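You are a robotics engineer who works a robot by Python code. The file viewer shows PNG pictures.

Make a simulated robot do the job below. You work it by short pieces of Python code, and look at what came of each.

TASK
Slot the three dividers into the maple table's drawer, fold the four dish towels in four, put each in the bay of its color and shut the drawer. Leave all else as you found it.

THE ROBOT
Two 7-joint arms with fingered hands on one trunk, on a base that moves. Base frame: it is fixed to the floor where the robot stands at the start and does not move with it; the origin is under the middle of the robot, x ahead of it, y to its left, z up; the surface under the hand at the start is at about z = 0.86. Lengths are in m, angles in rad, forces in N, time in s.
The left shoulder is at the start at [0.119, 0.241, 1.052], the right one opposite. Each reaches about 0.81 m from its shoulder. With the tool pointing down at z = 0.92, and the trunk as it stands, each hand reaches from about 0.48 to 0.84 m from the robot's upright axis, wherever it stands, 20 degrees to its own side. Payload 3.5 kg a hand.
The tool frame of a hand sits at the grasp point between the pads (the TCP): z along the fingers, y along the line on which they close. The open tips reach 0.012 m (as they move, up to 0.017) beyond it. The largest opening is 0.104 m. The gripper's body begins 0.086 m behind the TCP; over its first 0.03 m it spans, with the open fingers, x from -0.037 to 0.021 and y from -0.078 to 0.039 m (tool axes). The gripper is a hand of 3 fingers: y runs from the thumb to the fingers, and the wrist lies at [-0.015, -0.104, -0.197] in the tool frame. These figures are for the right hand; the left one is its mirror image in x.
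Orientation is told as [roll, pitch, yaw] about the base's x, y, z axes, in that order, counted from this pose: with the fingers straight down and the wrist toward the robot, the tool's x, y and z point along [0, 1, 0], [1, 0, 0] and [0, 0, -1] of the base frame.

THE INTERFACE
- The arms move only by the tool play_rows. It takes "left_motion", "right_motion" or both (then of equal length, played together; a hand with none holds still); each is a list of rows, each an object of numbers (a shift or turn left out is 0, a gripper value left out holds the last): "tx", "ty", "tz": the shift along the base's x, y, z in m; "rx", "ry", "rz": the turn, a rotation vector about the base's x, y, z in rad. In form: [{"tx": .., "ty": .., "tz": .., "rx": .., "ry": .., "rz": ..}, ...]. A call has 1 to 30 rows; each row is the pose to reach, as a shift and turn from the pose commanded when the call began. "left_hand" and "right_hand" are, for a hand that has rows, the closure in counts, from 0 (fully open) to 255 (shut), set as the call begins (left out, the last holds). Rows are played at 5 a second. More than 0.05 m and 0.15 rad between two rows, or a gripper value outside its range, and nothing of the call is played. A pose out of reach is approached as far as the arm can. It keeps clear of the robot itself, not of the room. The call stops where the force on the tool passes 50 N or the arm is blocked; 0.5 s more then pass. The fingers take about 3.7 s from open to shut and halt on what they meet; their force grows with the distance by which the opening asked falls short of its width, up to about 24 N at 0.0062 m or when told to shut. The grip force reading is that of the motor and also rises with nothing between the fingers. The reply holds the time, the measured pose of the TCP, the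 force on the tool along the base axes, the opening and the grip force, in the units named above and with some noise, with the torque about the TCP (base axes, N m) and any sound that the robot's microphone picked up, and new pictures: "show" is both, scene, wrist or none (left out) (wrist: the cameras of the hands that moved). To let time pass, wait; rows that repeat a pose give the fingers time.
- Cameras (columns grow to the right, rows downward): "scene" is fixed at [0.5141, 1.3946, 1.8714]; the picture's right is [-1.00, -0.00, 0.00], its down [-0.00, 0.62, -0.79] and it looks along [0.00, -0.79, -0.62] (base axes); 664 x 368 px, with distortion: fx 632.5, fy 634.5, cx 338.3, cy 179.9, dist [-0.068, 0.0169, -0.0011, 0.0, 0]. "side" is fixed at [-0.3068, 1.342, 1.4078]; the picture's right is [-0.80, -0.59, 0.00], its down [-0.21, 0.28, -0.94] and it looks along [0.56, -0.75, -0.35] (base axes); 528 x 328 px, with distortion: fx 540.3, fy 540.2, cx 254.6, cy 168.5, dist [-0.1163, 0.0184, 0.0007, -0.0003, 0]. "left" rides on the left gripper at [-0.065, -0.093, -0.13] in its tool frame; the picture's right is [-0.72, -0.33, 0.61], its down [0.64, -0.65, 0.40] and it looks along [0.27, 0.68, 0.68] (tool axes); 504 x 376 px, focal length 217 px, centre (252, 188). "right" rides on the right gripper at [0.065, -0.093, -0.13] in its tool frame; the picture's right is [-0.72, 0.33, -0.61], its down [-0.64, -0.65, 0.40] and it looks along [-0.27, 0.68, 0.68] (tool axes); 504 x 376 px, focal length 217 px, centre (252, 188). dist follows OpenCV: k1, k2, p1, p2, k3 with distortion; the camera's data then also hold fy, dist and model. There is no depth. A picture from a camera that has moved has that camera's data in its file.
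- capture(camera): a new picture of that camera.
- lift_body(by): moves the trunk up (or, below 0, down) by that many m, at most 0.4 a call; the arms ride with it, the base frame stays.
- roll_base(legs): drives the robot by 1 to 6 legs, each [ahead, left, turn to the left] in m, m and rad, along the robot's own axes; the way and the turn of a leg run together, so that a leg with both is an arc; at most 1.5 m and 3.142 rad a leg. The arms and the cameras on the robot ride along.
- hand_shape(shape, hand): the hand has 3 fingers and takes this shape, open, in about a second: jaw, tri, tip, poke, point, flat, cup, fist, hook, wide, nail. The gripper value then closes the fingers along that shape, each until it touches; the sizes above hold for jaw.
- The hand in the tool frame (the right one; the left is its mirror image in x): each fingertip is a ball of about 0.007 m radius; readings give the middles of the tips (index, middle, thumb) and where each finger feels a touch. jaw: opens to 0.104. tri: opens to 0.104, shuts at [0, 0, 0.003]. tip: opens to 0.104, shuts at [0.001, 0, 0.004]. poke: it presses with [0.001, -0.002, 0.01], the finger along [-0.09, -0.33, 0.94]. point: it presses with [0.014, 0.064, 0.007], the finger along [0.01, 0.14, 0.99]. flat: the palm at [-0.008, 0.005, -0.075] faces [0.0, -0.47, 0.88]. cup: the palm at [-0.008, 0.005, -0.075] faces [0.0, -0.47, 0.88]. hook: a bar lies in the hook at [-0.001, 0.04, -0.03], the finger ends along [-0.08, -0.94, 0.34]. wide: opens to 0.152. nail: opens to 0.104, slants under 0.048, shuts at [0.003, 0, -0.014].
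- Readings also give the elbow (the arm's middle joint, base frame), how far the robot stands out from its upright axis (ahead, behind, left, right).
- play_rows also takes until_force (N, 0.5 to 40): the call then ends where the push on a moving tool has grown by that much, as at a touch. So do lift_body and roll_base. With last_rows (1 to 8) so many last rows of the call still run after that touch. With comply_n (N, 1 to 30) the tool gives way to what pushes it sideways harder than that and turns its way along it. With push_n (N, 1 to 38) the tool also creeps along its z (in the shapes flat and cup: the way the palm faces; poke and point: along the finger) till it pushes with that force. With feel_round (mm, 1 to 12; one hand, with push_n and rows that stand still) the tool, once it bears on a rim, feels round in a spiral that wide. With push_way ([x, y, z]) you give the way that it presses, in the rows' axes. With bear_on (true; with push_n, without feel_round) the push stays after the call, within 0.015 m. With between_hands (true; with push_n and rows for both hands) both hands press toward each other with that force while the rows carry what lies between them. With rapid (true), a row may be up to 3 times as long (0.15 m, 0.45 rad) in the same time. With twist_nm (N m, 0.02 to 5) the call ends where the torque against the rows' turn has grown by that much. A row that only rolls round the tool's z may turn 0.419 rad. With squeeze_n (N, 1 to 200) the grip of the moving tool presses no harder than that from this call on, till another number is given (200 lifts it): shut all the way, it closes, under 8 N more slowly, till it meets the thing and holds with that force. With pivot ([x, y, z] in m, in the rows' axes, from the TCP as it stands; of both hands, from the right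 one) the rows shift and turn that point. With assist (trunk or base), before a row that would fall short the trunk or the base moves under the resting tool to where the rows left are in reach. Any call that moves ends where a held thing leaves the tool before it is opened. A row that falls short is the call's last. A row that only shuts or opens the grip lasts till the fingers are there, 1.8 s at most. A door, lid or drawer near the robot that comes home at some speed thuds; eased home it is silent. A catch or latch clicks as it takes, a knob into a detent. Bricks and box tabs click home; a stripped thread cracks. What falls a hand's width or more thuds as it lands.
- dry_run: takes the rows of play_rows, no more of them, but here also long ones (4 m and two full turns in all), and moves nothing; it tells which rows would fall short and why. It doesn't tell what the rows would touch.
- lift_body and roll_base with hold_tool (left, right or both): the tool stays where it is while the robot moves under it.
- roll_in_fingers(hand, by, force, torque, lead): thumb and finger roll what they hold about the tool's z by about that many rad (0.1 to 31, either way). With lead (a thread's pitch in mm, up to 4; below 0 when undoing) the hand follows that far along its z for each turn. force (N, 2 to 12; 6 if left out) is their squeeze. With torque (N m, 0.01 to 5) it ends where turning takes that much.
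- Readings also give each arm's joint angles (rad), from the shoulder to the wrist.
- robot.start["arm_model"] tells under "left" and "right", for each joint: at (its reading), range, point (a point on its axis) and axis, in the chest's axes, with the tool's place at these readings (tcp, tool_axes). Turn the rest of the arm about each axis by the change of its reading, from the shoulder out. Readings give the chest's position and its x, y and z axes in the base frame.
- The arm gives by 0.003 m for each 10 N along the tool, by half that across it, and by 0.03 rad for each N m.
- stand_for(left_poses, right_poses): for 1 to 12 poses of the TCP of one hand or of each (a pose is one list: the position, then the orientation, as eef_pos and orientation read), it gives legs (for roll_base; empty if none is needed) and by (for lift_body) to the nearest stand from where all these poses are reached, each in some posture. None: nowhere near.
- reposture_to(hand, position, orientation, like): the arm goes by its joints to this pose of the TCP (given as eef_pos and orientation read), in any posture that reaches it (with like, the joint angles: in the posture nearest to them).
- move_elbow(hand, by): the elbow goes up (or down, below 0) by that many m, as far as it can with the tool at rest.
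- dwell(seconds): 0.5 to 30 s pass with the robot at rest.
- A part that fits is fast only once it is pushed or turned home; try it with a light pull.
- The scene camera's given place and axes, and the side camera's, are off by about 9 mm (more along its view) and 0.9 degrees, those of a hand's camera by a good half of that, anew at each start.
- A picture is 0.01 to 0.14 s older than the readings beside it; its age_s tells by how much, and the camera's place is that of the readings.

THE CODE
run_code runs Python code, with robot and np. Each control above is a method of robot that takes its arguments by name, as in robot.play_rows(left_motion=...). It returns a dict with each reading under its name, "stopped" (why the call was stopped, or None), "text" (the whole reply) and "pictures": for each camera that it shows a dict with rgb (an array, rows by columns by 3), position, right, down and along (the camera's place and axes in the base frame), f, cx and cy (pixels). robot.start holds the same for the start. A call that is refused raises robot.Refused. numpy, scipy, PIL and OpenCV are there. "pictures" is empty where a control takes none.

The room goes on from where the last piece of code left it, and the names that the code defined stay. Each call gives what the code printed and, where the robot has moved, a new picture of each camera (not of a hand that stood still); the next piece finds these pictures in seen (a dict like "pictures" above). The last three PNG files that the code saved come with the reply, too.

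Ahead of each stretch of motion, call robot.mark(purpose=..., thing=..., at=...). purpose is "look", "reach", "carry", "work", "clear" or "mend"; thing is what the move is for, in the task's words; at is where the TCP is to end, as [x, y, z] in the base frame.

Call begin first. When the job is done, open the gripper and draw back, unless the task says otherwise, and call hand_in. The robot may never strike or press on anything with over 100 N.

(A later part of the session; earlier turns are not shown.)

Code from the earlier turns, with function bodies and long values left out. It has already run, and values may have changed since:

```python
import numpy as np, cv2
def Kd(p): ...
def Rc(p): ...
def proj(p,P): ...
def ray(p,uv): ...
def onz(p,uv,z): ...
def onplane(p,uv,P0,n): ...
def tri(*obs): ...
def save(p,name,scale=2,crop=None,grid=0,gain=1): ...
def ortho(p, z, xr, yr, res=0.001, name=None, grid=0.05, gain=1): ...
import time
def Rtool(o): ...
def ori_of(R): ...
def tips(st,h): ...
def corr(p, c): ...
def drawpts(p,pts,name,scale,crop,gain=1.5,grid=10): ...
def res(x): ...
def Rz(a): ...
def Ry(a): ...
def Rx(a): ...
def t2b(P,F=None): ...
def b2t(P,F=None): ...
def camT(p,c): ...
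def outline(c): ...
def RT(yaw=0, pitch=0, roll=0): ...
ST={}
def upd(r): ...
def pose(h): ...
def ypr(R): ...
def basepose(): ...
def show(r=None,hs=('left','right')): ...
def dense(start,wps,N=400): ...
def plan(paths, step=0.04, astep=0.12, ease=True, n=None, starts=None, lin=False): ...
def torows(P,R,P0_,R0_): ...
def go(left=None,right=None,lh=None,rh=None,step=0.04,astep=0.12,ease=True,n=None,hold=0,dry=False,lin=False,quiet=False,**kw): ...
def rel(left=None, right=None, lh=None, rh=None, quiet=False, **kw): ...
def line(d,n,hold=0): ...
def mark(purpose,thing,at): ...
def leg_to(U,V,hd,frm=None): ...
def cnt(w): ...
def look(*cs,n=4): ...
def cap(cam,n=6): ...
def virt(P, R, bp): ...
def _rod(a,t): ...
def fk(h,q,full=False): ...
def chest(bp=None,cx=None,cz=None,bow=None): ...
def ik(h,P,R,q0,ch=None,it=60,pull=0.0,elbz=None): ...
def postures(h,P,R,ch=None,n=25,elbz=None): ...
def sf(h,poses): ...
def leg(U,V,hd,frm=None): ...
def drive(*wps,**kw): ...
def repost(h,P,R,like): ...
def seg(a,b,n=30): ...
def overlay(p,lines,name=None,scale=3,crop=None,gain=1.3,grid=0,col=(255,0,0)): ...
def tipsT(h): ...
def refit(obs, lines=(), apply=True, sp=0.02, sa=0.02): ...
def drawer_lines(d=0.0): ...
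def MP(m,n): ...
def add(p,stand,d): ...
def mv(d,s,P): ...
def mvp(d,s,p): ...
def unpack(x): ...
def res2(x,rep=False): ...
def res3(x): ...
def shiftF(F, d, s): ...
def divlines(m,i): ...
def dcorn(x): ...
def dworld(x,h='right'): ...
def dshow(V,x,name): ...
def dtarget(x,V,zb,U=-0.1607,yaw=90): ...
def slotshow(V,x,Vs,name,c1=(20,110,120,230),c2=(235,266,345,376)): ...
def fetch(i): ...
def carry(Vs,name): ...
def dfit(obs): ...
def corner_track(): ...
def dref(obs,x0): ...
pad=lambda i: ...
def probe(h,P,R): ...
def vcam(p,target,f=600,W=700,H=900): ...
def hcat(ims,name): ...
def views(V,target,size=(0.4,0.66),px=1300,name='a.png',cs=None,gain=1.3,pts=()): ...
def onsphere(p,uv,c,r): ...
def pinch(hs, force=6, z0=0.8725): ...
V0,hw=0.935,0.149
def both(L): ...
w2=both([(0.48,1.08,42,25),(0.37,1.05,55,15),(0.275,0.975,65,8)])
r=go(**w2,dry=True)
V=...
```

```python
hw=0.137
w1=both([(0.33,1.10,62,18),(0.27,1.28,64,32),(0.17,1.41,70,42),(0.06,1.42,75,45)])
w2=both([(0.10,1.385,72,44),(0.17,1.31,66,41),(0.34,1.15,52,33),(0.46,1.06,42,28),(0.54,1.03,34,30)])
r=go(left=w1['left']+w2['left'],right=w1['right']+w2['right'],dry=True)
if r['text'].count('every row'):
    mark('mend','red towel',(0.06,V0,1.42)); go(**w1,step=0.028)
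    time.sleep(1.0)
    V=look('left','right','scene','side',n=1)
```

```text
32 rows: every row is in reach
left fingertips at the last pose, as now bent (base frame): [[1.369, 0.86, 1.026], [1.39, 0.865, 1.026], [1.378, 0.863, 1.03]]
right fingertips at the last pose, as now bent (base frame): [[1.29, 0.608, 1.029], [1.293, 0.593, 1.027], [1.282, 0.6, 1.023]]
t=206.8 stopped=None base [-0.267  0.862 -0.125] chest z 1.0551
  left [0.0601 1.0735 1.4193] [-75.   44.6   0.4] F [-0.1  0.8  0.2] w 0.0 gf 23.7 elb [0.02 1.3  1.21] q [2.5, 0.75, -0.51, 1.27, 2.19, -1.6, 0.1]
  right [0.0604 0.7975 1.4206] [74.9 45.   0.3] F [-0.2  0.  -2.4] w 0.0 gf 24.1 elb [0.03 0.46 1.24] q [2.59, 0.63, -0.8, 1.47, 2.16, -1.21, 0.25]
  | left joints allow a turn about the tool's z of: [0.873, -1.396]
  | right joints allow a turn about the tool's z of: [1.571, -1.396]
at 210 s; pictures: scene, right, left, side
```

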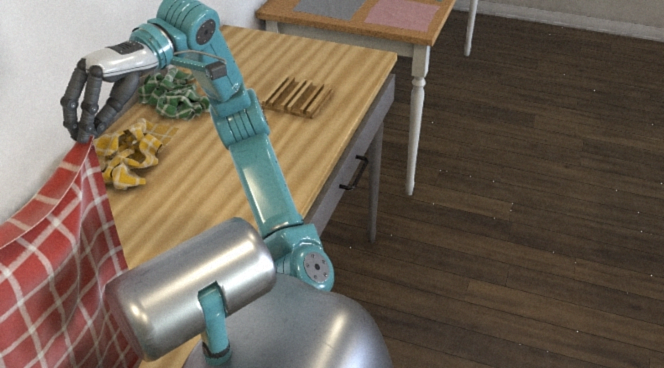

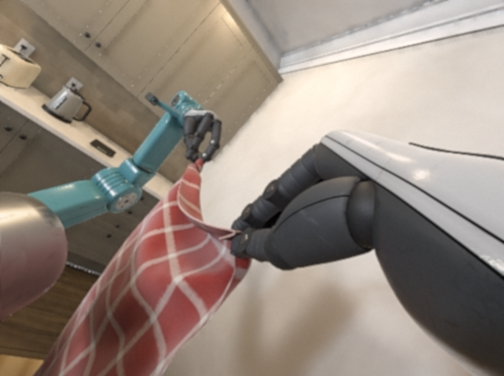

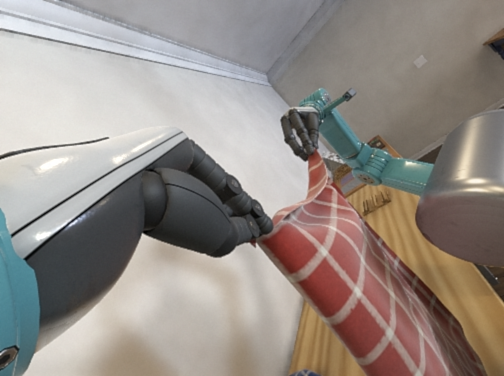

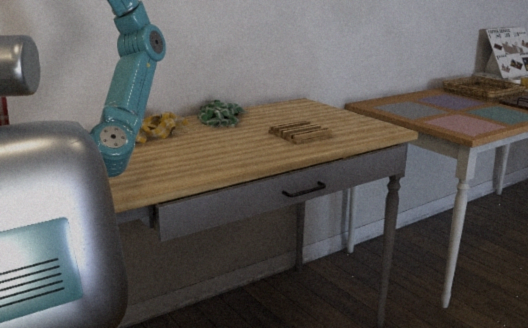

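```python
mark('mend','red towel',(-0.045,V0,1.25))
drive((-0.372,0.862,0))
print(pose('left')[0],pose('right')[0])
hw=0.142
w1=both([(-0.04,1.33,75,42),(-0.025,1.25,75,38)])
w2=both([(0.03,1.18,72,32),(0.16,1.10,62,25),(0.33,1.045,46,25),(0.465,1.03,32,32)])
r=go(left=w1['left']+w2['left'],right=w1['right']+w2['right'],dry=True)
```

```text
t=212.3 stopped=None base [-0.37   0.861 -0.068] chest z 1.055
  left [-0.0396  1.0724  1.4187] [-75.1  44.5   0.4] F [ 0.   1.2 -0.3] w 0.0 gf 24.1 elb [-0.08  1.3   1.21] q [2.49, 0.75, -0.51, 1.27, 2.19, -1.6, 0.1]
  right [-0.0389  0.7971  1.4202] [75.  44.9  0.4] F [-0.3  0.1 -2.7] w 0.0 gf 24.0 elb [-0.07  0.46  1.24] q [2.59, 0.62, -0.8, 1.47, 2.16, -1.21, 0.25]
[-0.0396  1.0724  1.4187] [-0.0389  0.7971  1.4202]
20 rows: every row is in reach
left fingertips at the last pose, as now bent (base frame): [[1.298, 0.888, 1.026], [1.319, 0.895, 1.027], [1.307, 0.892, 1.03]]
right fingertips at the last pose, as now bent (base frame): [[1.217, 0.628, 1.029], [1.219, 0.612, 1.027], [1.209, 0.619, 1.023]]
at 213 s; pictures: scene, right, left, side
```

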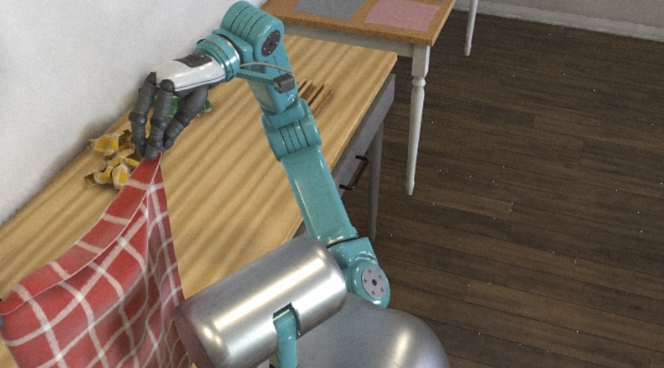

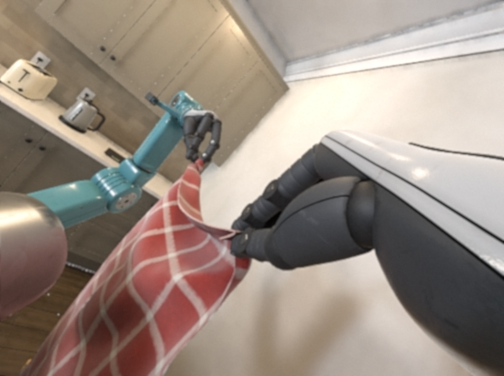

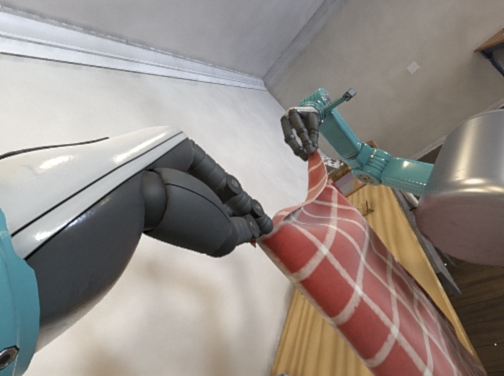

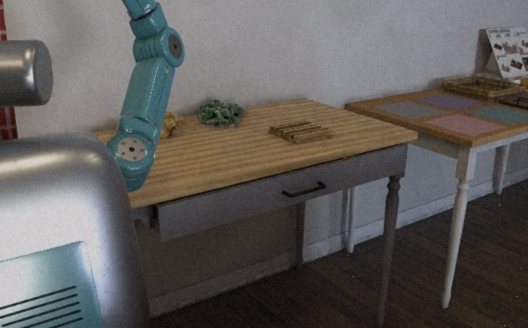

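```python
mark('work','red towel',(0.465,V0,1.03))
go(left=w1['left']+w2['left'],right=w1['right']+w2['right'],step=0.028)
V=look('scene',n=1)
save(V['scene'],'a.png',6,(0,245,200,368),10,1.3)
print(ST['time'])
```

```text
t=220.5 stopped=None base [-0.37   0.861 -0.068] chest z 1.054
  left [0.464  1.0768 1.0299] [-31.9  32.   -0.2] F [ 0.1 -0.7 -0.8] w 0.0 gf 24.5 elb [0.04 1.19 1.06] q [1.82, 0.35, -0.74, 0.58, 1.44, -0.89, -0.61]
  right [0.465  0.7933 1.0302] [32.1 31.8 -0.1] F [-1.5  1.5 -1.8] w 0.0 gf 23.8 elb [0.05 0.59 1.08] q [1.91, 0.2, -1.21, 0.66, 1.49, -0.65, -0.2]
  | left joints allow a turn about the tool's z of: [0.0, -1.571]
  | right joints allow a turn about the tool's z of: [0.0, 0.0]
220.5
at 221 s; pictures: scene, right, left, side, a.png
```

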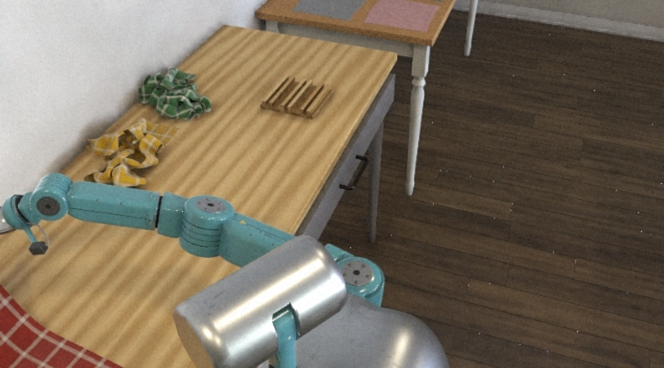

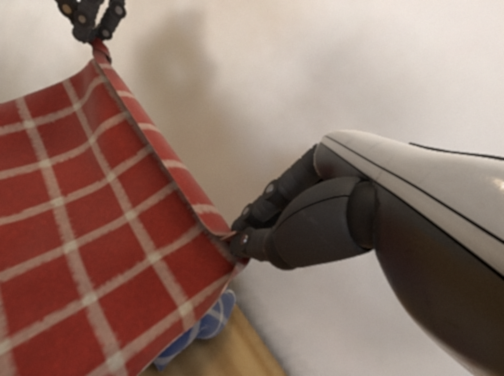

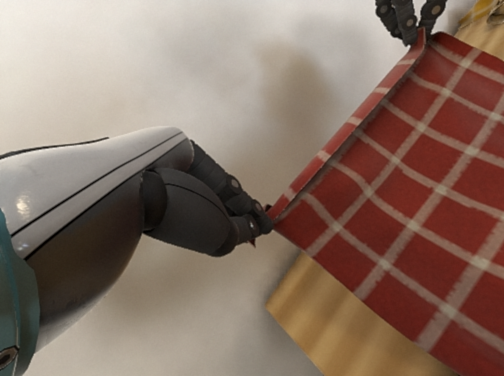

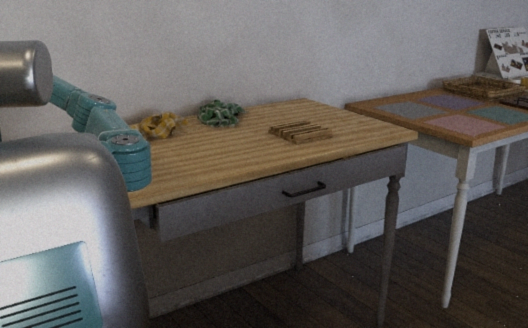

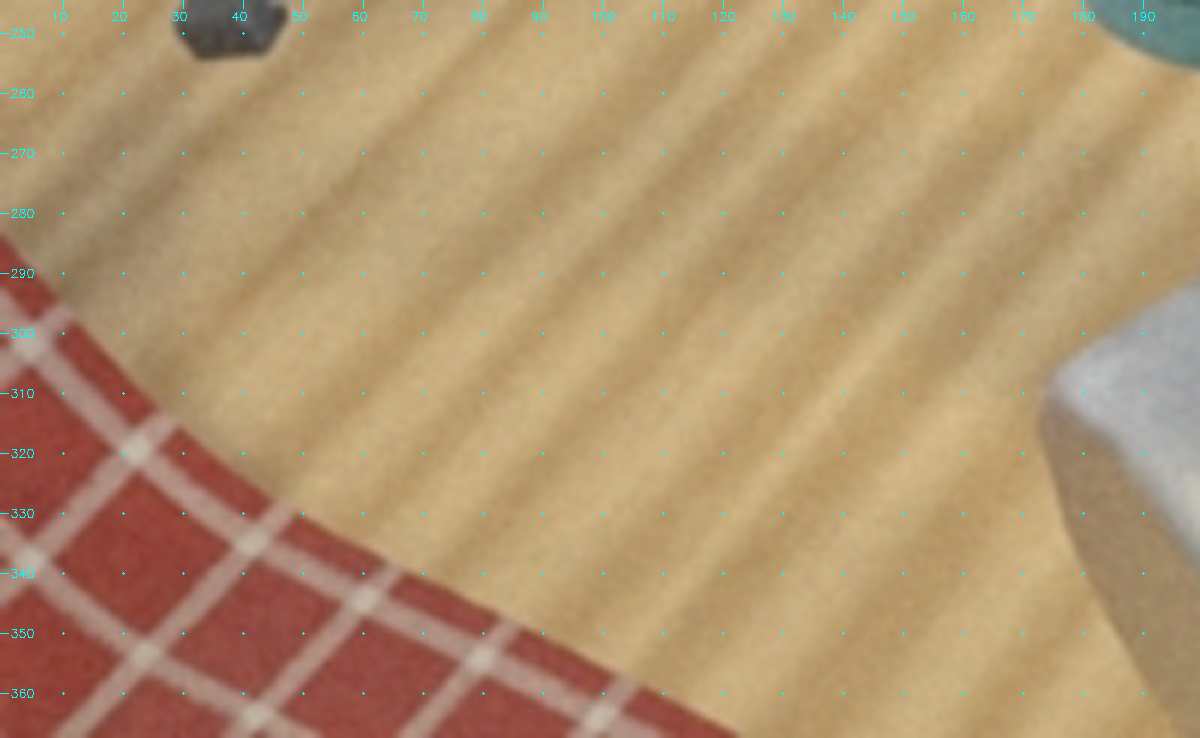

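```python
hw=0.141
w2=both([(0.38,1.08,42,25),(0.27,1.05,56,14),(0.165,0.965,68,4)])
r=go(**w2,dry=True)
if r['text'].count('every row'):
    mark('work','red towel',(0.105,V0,0.88)); go(**w2,step=0.024)
    V=look('left','right',n=1)
    hcat([ortho(V[c],0.862,(0.0,0.42),(0.72,1.16),0.0006,None,0.05,1.2) for c in('left','right')],'a.png')
```

```text
10 rows: every row is in reach
left fingertips at the last pose, as now bent (base frame): [[1.014, 0.989, 0.963], [1.035, 0.983, 0.96], [1.024, 0.984, 0.965]]
right fingertips at the last pose, as now bent (base frame): [[0.927, 0.724, 0.961], [0.938, 0.712, 0.961], [0.925, 0.712, 0.961]]
t=224.5 stopped=None base [-0.37   0.861 -0.068] chest z 1.0559
  left [0.1651 1.076  0.9656] [-68.2   4.3   0.4] F [ 0.4 -1.1  0. ] w 0.0 gf 24.5 elb [-0.06  1.33  1.01] q [1.52, 0.93, -0.76, 1.79, 1.76, -1.47, -0.37]
  right [0.1652 0.7943 0.9647] [67.9  4.5  0.1] F [ 1.1  0.9 -0.2] w 0.0 gf 23.9 elb [0.   0.45 1.06] q [1.87, 0.7, -1.25, 1.83, 1.7, -1.16, -0.04]
  | left joints allow a turn about the tool's z of: [2.443, -3.665]
  | right joints allow a turn about the tool's z of: [3.491, -2.443]
at 225 s; pictures: scene, right, left, side, a.png
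```

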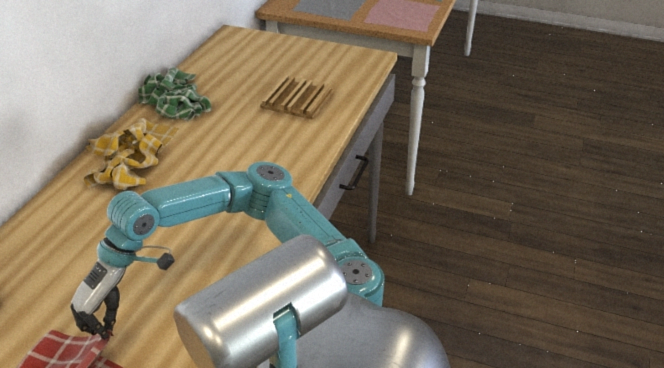

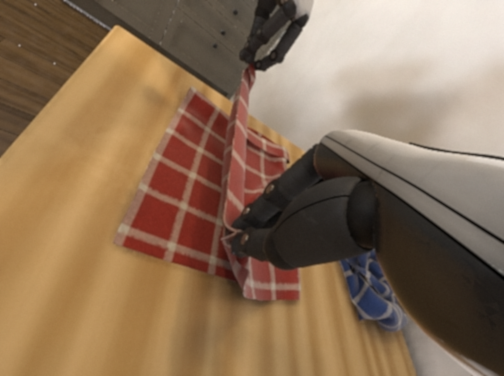

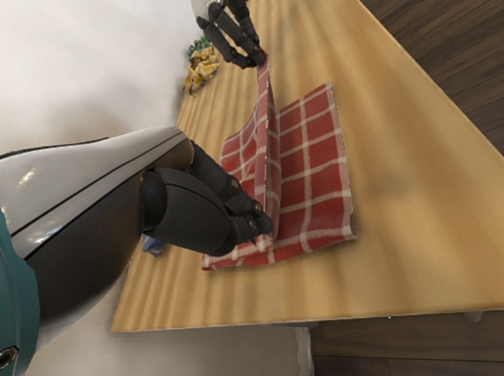

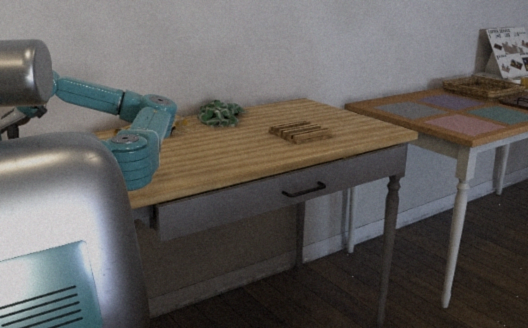

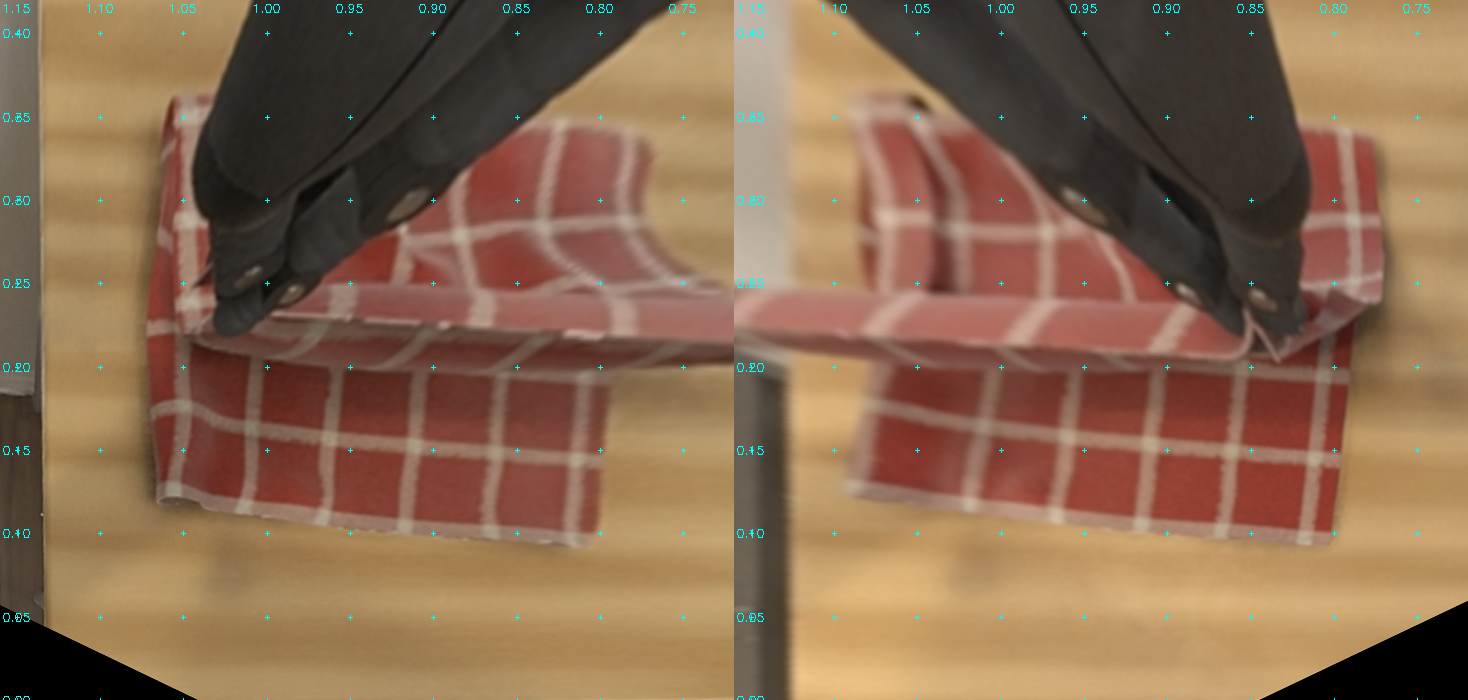

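```python
w2=both([(0.10,0.92,70,2),(0.055,0.882,70,0)])
r=go(**w2,dry=True)
if r['text'].count('every row'):
    mark('mend','red towel',(0.055,V0+hw,0.88)); go(**w2,step=0.02)
    rel(left=[(0,0,0),(0,0,0),(0,0,0.004),(0,0.002,0.01),(0,0.004,0.02),(0,0.006,0.035),(0,0.008,0.045)],lh=cnt(0.03))
    V=look('left','right',n=2)
    hcat([ortho(V[c],0.862,(0.0,0.38),(0.74,1.16),0.0005,None,0.05,1.2) for c in('left','right')],'a.png')
```

```text
5 rows: every row is in reach
left fingertips at the last pose, as now bent (base frame): [[0.91, 1.024, 0.88], [0.93, 1.017, 0.876], [0.919, 1.019, 0.882]]
right fingertips at the last pose, as now bent (base frame): [[0.822, 0.759, 0.878], [0.833, 0.747, 0.879], [0.821, 0.746, 0.879]]
t=226.5 stopped=None base [-0.37   0.861 -0.068] chest z 1.0544
  left [0.0549 1.0757 0.8816] [-69.9  -0.    0.1] F [ 0.6 -1.6  0.1] w 0.0 gf 24.0 elb [-0.14  1.38  1.  ] q [1.24, 1.24, -0.76, 2.29, 1.74, -1.24, -0.26]
  right [0.0549 0.7939 0.8825] [69.9 -0.2  0. ] F [0.8 0.8 2.1] w 0.0 gf 23.8 elb [-0.02  0.42  1.04] q [1.78, 0.82, -1.37, 2.3, 1.46, -1.09, 0.29]
  | left joints allow a turn about the tool's z of: [3.142, -0.524]
  | right joints allow a turn about the tool's z of: [3.316, -3.491]
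t=229.5 stopped=None base [-0.37   0.861 -0.068] chest z 1.0544
  left [0.0553 1.0842 0.9271] [-69.9  -0.    0. ] F [0.6 0.4 0.7] w 0.0319 gf 0.0 elb [-0.13  1.38  1.01] q [1.35, 1.22, -0.69, 2.24, 1.84, -1.36, -0.24]
  | left joints allow a turn about the tool's z of: [3.142, -0.698]
at 230 s; pictures: scene, right, left, side, a.png
```

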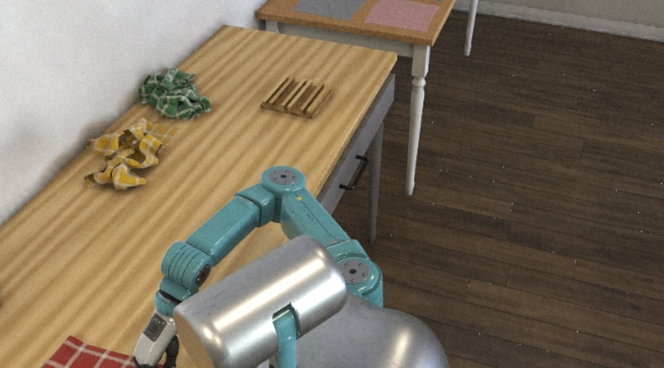

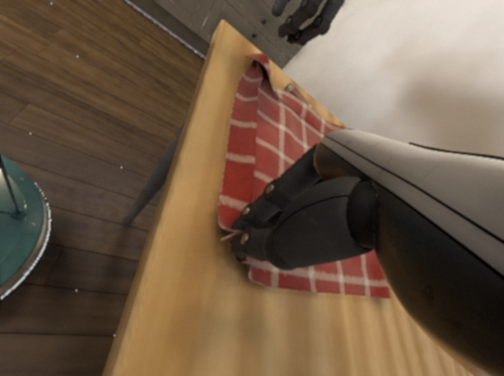

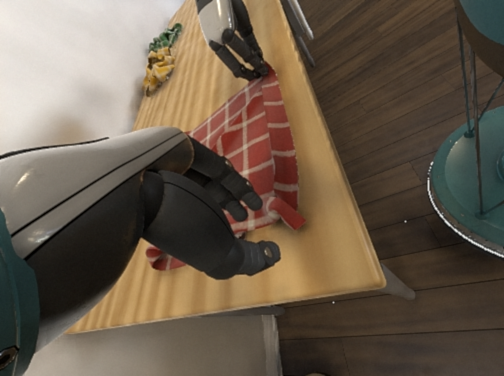

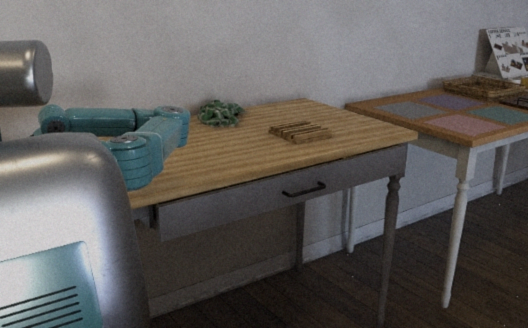

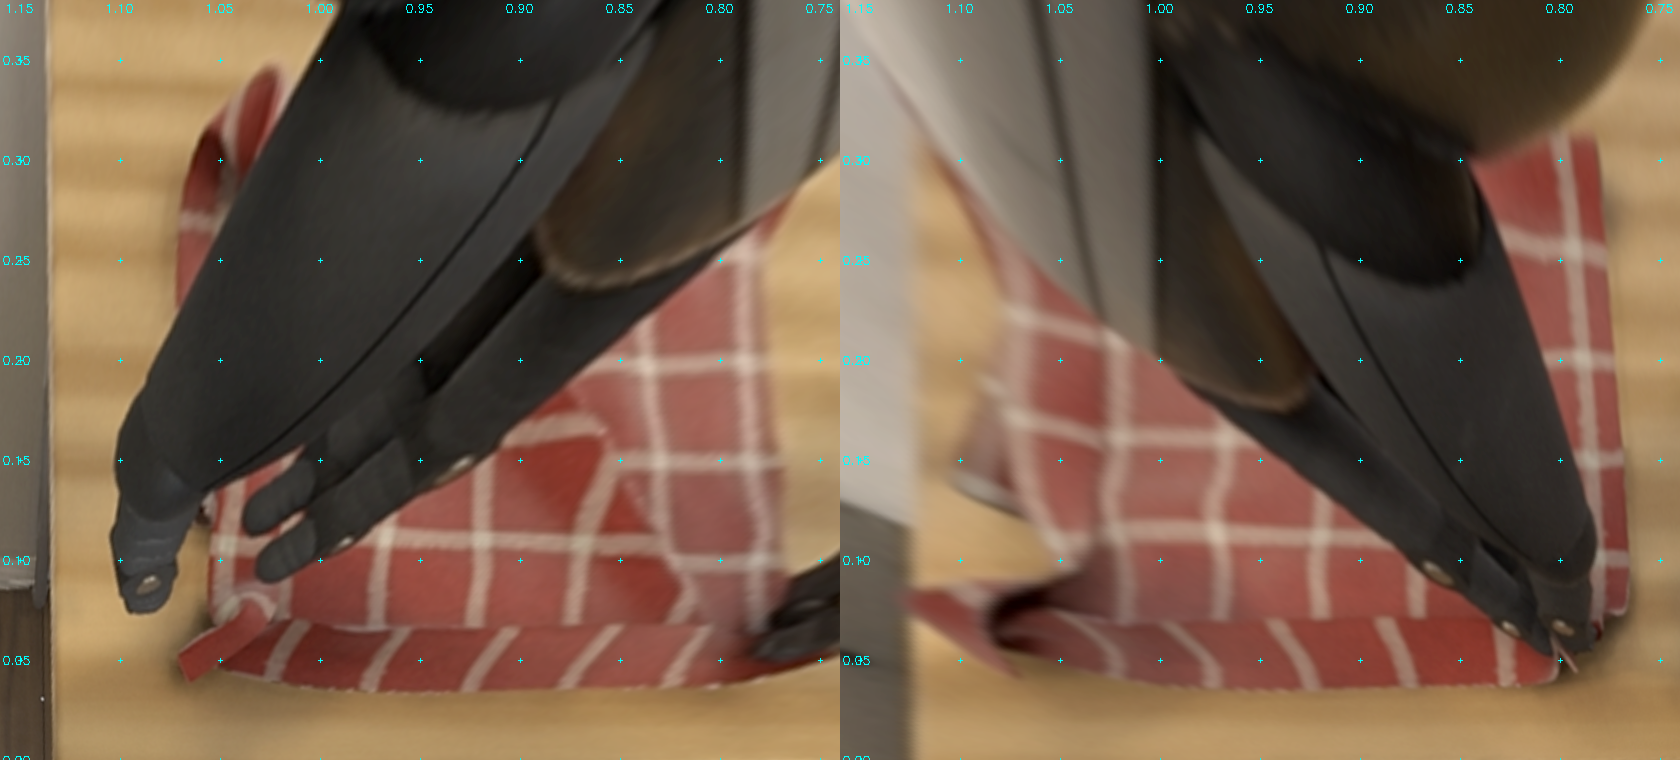

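```python
V=look('left','right',n=4)
hcat([save(V['left'],None,5,(180,50,320,280),20,1.3),save(V['right'],None,5,(200,40,370,310),20,1.3)],'a.png')
```

```text
at 230 s; pictures: a.png
```

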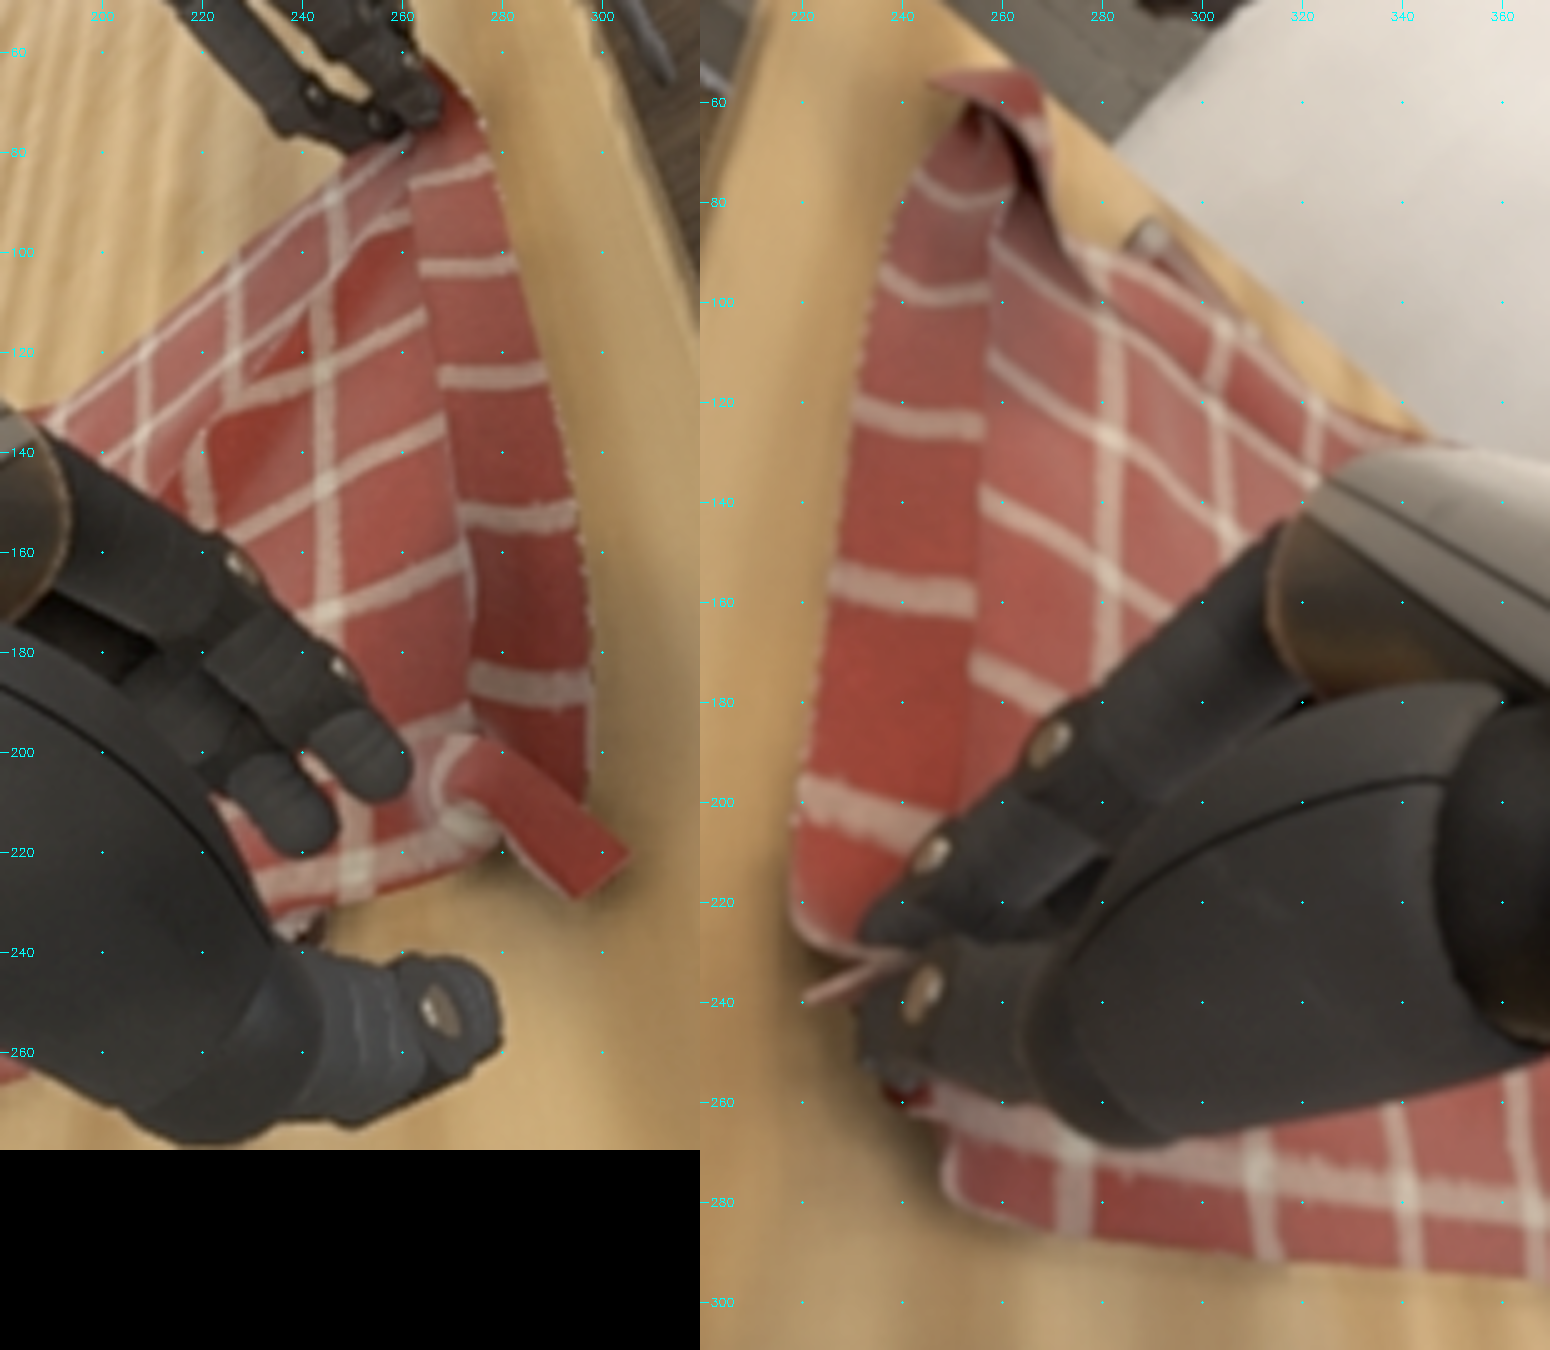

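```python
l,r_=V['left'],V['right']
print(tri((l,(305,221)),(r_,(245,56))))
for uv in[(262,53),(266,54),(256,54)]: print(tri((l,(295,229)),(r_,uv)))
print(tri((l,(272,197)),(r_,(268,66))))
print(onz(l,(298,200),0.862),onz(l,(297,186),0.862))
```

```text
(array([0.0396, 1.0668, 0.864 ]), [0.6, 0.4])
(array([0.0528, 1.0753, 0.8768]), [7.3, 4.7])
(array([0.0554, 1.075 , 0.8783]), [10.5, 6.7])
(array([0.0504, 1.0745, 0.8722]), [2.9, 1.8])
(array([0.0638, 1.0382, 0.8847]), [2.5, 1.8])
[0.0427 1.0406 0.862 ] [0.0406 1.0236 0.862 ]
at 230 s; pictures: none, as the robot has not moved
```

```python
g=np.array([0.041,1.066,0.872])
w=[(g+[0,0.004,0.035],RT(-58)),(g+[0,0,0.008],RT(-55))]
r=go(left=w,dry=True)
if r['text'].count('every row'):
    mark('mend','red towel',g); go(left=w,lh=cnt(0.024),step=0.015)
    Va=look('left','right',n=1)
    pinch(['left'])
    V=look('left','right',n=2)
    hcat([save(Va['left'],None,4,(190,150,320,290),20,1.3),save(V['left'],None,4,(190,150,320,290),20,1.3),save(V['right'],None,5,(210,20,320,130),20,1.3)],'a.png')
```

```text
4 rows: every row is in reach
left fingertips at the last pose, as now bent (base frame): [[0.9, 0.992, 0.875], [0.917, 0.996, 0.876], [0.893, 1.037, 0.877]]
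t=230.9 stopped=None base [-0.37   0.861 -0.068] chest z 1.0544
  left [0.0407 1.0663 0.8796] [-54.9  -0.3  -0.1] F [-0.3  0.8  0.8] w 0.0248 gf 0.0 elb [-0.15  1.39  1.  ] q [1.23, 1.29, -0.76, 2.45, 1.53, -1.19, 0.15]
  | left joints allow a turn about the tool's z of: [3.491, -0.175]
t=235.4 stopped=None base [-0.37   0.861 -0.068] chest z 1.0545
  left [0.0407 1.0658 0.8725] [-55.   -0.2   0.1] F [-0.6  1.1  5.6] w 0.0 gf 23.3 elb [-0.16  1.39  1.  ] q [1.21, 1.29, -0.77, 2.46, 1.51, -1.17, 0.14]
  | left joints allow a turn about the tool's z of: [3.491, -0.175]
left z at touch 0.8742 [[-0.007, 0.0013, 0.0038], [0.0106, -0.002, 0.0028], [0.0026, -0.0014, 0.0026]]
at 235 s; pictures: scene, left, side, a.png
```

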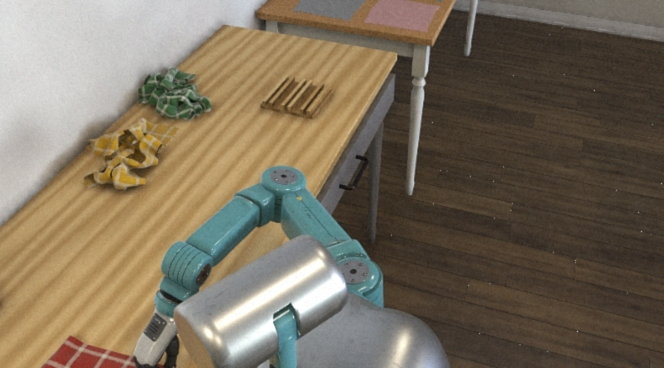

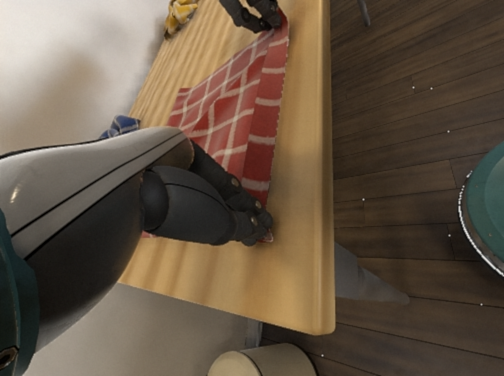

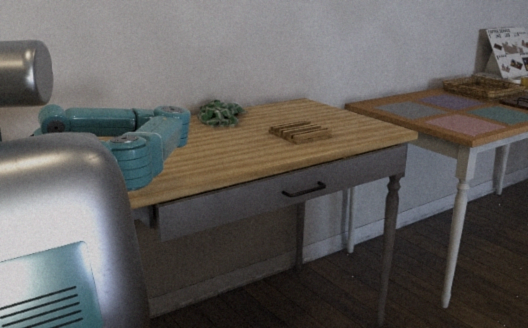

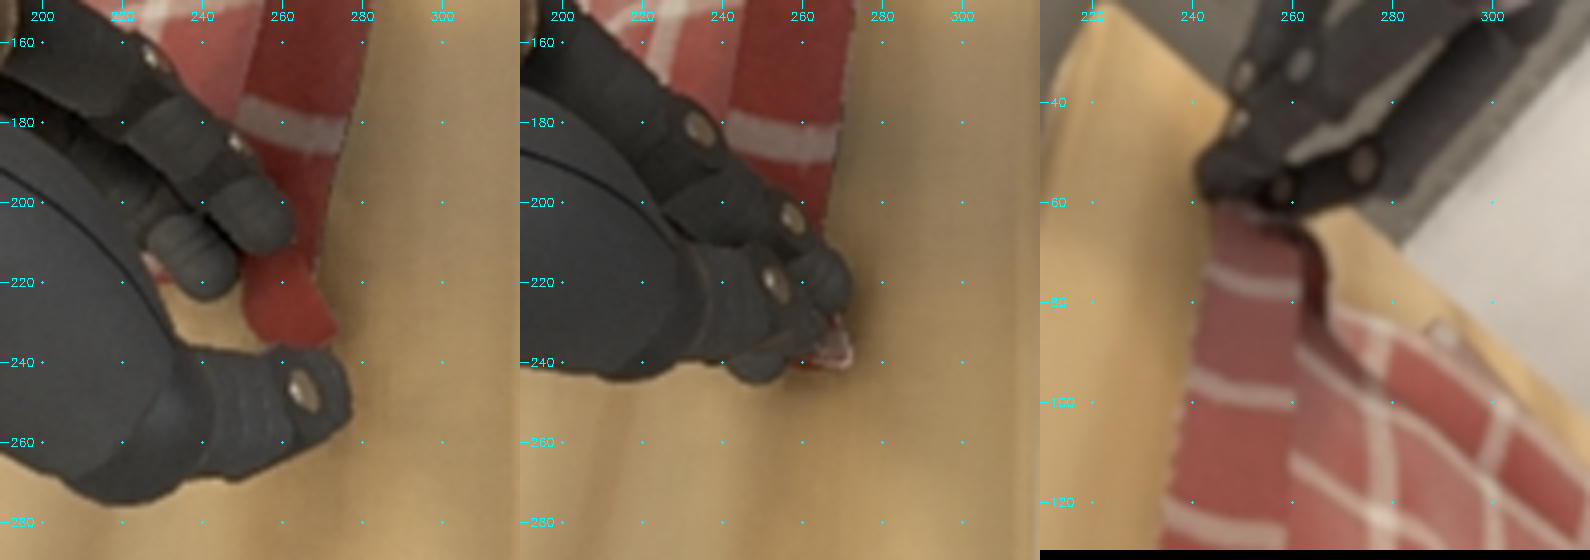

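```python
V0,hw=0.932,0.139
w1=both([(0.05,0.96,65,3),(0.06,1.15,68,20),(0.03,1.34,72,36),(-0.04,1.41,74,42)])
r=go(**w1,dry=True)
if r['text'].count('every row'):
    mark('mend','red towel',(-0.04,V0,1.41)); go(**w1,step=0.032)
    rel(left=line((0,0.022,0),8),right=line((0,-0.022,0),8),until_force=3)
    V=look('left','right','scene',n=1)
```

```text
16 rows: every row is in reach
left fingertips at the last pose, as now bent (base frame): [[0.818, 1.043, 1.406], [0.836, 1.045, 1.404], [0.827, 1.045, 1.405]]
right fingertips at the last pose, as now bent (base frame): [[0.733, 0.79, 1.408], [0.746, 0.78, 1.406], [0.735, 0.78, 1.402]]
t=240.4 stopped=None base [-0.37   0.861 -0.068] chest z 1.0551
  left [-0.0399  1.0712  1.4081] [-73.8  42.   -0.6] F [-0.9  1.4 -0.3] w 0.0 gf 3.5 elb [-0.07  1.29  1.2 ] q [2.47, 0.73, -0.46, 1.29, 2.16, -1.66, 0.14]
  right [-0.0403  0.7934  1.4094] [74.1 41.9 -0.4] F [ 0.5 -0.  -2.6] w 0.0 gf 24.1 elb [-0.07  0.46  1.24] q [2.58, 0.61, -0.76, 1.48, 2.12, -1.28, 0.27]
  | left joints allow a turn about the tool's z of: [0.873, -1.396]
  | right joints allow a turn about the tool's z of: [1.571, -1.396]
t=242.8 stopped=None base [-0.37   0.861 -0.068] chest z 1.0551
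  left [-0.0401  1.0929  1.4078] [-73.8  42.1  -0.6] F [-0.3  0.4 -0.1] w 0.0 gf 3.3 elb [-0.08  1.3   1.2 ] q [2.48, 0.75, -0.45, 1.24, 2.17, -1.71, 0.1]
  right [-0.041   0.7709  1.4099] [74.1 41.9 -0.4] F [ 0.4  0.8 -3.3] w 0.0 gf 23.7 elb [-0.07  0.45  1.23] q [2.57, 0.65, -0.74, 1.46, 2.15, -1.33, 0.25]
  | left joints allow a turn about the tool's z of: [0.873, -1.396]
  | right joints allow a turn about the tool's z of: [1.571, -1.222]
at 244 s; pictures: scene, right, left, side
```

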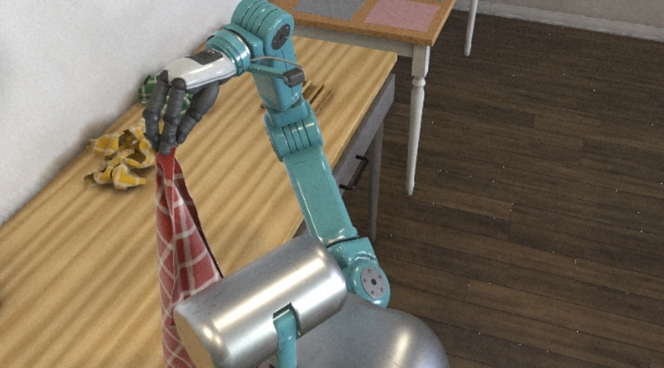

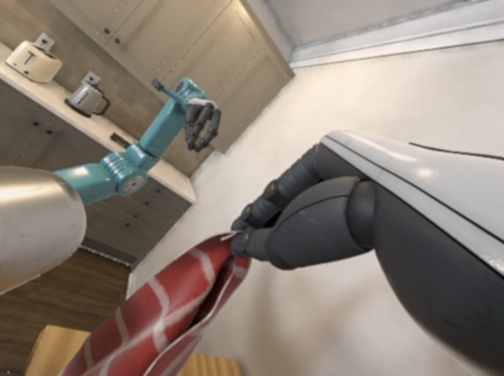

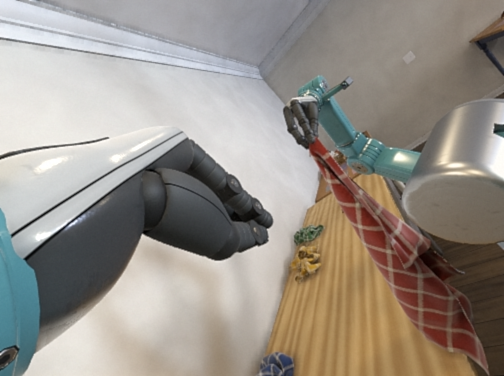

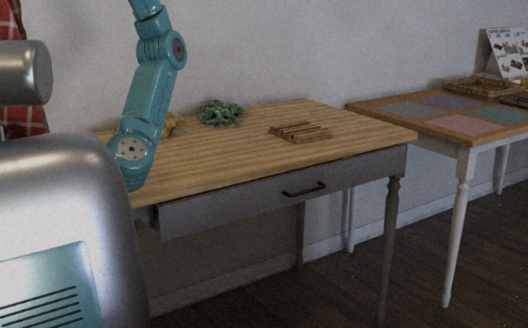

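```python
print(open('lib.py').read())
show()
P=look('left','right','scene','side',n=1)
print(type(P))
```

```text
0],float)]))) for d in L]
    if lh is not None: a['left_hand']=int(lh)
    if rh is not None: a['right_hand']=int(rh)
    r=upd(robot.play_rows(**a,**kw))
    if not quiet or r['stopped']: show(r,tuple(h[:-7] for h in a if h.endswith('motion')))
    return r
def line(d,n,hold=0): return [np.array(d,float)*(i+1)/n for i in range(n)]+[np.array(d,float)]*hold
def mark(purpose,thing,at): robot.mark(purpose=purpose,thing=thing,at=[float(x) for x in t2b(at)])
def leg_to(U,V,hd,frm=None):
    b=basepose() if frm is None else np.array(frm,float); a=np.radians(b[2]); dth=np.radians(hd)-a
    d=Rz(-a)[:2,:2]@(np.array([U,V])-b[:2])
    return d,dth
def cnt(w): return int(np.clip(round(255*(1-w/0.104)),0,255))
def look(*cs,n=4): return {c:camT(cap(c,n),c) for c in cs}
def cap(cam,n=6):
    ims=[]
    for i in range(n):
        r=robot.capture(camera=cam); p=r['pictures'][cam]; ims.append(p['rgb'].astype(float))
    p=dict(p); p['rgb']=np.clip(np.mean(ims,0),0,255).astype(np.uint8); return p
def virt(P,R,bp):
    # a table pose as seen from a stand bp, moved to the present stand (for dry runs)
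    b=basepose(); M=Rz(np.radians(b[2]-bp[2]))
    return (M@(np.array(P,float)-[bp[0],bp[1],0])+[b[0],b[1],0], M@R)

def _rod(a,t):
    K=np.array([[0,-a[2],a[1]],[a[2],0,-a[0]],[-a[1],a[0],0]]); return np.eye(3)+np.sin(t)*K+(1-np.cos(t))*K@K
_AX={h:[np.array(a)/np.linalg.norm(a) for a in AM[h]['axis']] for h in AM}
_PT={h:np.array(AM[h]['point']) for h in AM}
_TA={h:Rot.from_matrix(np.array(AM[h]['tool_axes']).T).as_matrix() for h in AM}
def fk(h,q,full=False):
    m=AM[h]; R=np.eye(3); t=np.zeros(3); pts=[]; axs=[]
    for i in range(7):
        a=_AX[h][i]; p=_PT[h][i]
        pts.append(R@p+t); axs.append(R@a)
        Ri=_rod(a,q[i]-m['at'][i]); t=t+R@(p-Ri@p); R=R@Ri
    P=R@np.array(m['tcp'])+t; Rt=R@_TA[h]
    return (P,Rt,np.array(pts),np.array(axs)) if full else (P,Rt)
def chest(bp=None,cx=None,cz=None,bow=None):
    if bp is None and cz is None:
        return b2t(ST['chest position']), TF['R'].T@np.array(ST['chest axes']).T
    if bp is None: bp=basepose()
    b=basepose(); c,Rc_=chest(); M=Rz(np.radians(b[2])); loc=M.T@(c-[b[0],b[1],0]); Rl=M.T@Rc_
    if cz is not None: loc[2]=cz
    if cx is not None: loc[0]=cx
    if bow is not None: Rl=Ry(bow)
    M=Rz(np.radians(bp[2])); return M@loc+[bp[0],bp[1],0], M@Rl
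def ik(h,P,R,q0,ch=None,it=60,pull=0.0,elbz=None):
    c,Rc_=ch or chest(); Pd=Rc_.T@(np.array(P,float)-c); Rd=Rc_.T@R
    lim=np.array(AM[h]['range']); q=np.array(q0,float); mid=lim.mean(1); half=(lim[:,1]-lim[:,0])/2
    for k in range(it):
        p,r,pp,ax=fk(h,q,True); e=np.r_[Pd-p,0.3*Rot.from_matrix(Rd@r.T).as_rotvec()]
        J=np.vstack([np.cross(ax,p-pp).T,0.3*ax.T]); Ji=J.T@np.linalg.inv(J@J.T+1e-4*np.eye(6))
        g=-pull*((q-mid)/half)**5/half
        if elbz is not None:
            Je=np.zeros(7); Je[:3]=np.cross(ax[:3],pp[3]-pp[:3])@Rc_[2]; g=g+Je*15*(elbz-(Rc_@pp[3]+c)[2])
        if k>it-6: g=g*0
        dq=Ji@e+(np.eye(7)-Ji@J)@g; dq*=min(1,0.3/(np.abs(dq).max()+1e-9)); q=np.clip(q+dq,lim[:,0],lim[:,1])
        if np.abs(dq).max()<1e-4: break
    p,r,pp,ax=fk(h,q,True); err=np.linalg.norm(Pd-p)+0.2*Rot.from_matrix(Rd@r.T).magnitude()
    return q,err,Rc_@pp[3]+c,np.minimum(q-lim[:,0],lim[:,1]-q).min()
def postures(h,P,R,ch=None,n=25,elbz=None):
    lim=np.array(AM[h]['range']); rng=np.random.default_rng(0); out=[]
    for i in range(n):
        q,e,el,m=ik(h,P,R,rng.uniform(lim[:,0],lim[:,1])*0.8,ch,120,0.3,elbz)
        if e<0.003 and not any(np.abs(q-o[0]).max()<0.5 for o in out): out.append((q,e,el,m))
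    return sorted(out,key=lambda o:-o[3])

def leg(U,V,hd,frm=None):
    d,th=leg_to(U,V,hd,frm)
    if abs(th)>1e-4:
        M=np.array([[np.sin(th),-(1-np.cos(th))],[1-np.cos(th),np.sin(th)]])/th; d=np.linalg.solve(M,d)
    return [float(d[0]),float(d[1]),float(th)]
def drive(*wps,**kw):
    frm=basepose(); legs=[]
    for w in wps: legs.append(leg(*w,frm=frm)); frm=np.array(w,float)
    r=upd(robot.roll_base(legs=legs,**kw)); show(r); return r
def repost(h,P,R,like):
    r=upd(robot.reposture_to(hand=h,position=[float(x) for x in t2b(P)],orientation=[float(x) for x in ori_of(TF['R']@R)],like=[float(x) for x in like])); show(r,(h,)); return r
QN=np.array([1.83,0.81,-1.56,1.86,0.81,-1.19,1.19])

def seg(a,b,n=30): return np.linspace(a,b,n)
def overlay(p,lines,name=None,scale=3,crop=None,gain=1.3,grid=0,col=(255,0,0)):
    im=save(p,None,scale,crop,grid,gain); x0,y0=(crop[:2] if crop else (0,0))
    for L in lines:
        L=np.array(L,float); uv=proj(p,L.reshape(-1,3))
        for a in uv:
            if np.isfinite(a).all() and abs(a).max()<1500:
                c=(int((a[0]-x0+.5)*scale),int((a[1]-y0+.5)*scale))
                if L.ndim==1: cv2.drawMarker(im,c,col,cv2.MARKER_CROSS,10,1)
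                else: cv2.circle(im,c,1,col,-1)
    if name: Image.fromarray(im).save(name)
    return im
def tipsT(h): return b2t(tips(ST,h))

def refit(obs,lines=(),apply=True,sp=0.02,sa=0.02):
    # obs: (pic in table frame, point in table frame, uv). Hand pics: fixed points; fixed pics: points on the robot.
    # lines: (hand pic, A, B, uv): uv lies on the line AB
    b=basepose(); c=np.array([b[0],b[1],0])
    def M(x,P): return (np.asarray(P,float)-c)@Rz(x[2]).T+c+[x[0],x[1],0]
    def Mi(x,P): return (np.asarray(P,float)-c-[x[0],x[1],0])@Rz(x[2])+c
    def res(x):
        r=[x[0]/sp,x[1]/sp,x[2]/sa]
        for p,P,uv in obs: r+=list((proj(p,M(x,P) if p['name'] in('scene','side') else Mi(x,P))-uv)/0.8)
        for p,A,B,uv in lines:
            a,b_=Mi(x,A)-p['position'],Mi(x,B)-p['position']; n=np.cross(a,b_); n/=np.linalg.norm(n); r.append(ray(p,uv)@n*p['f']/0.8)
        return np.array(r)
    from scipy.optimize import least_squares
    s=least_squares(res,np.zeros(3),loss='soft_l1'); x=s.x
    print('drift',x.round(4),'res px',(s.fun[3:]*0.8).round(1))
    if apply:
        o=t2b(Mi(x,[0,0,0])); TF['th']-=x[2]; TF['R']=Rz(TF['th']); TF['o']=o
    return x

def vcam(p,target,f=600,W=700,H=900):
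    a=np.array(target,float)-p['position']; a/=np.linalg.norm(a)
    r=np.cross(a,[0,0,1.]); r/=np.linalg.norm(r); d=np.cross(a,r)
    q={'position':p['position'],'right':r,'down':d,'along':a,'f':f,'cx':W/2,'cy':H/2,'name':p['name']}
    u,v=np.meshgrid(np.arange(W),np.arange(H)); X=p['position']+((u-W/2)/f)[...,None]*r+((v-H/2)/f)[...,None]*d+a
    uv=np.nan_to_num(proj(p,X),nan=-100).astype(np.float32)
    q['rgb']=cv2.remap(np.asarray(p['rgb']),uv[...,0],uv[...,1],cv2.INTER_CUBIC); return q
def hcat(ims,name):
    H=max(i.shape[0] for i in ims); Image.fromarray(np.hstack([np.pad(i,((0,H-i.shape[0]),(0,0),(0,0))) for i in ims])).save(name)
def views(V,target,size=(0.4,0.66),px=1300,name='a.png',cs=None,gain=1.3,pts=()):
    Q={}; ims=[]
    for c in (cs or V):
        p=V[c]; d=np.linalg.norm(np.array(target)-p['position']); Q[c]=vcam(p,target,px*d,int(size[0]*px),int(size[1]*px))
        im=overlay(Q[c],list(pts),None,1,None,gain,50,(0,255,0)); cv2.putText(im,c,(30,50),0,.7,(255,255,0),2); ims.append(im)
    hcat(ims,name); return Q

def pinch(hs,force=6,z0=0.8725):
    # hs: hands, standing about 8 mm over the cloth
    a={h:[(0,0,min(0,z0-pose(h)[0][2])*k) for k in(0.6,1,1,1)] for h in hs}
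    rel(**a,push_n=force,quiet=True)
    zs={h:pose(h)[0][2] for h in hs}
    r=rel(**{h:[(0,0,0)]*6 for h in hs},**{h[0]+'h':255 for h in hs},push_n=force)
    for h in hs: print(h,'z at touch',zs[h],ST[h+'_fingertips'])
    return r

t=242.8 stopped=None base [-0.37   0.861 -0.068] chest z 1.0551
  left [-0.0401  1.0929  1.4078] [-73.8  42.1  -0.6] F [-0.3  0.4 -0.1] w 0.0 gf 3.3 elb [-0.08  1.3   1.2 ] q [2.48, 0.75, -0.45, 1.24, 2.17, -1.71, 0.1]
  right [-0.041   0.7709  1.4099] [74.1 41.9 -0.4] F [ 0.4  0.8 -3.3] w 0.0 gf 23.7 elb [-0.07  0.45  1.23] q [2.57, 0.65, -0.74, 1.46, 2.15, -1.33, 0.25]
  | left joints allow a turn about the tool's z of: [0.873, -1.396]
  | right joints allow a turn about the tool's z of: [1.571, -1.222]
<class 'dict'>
at 248 s; pictures: none, as the robot has not moved
```

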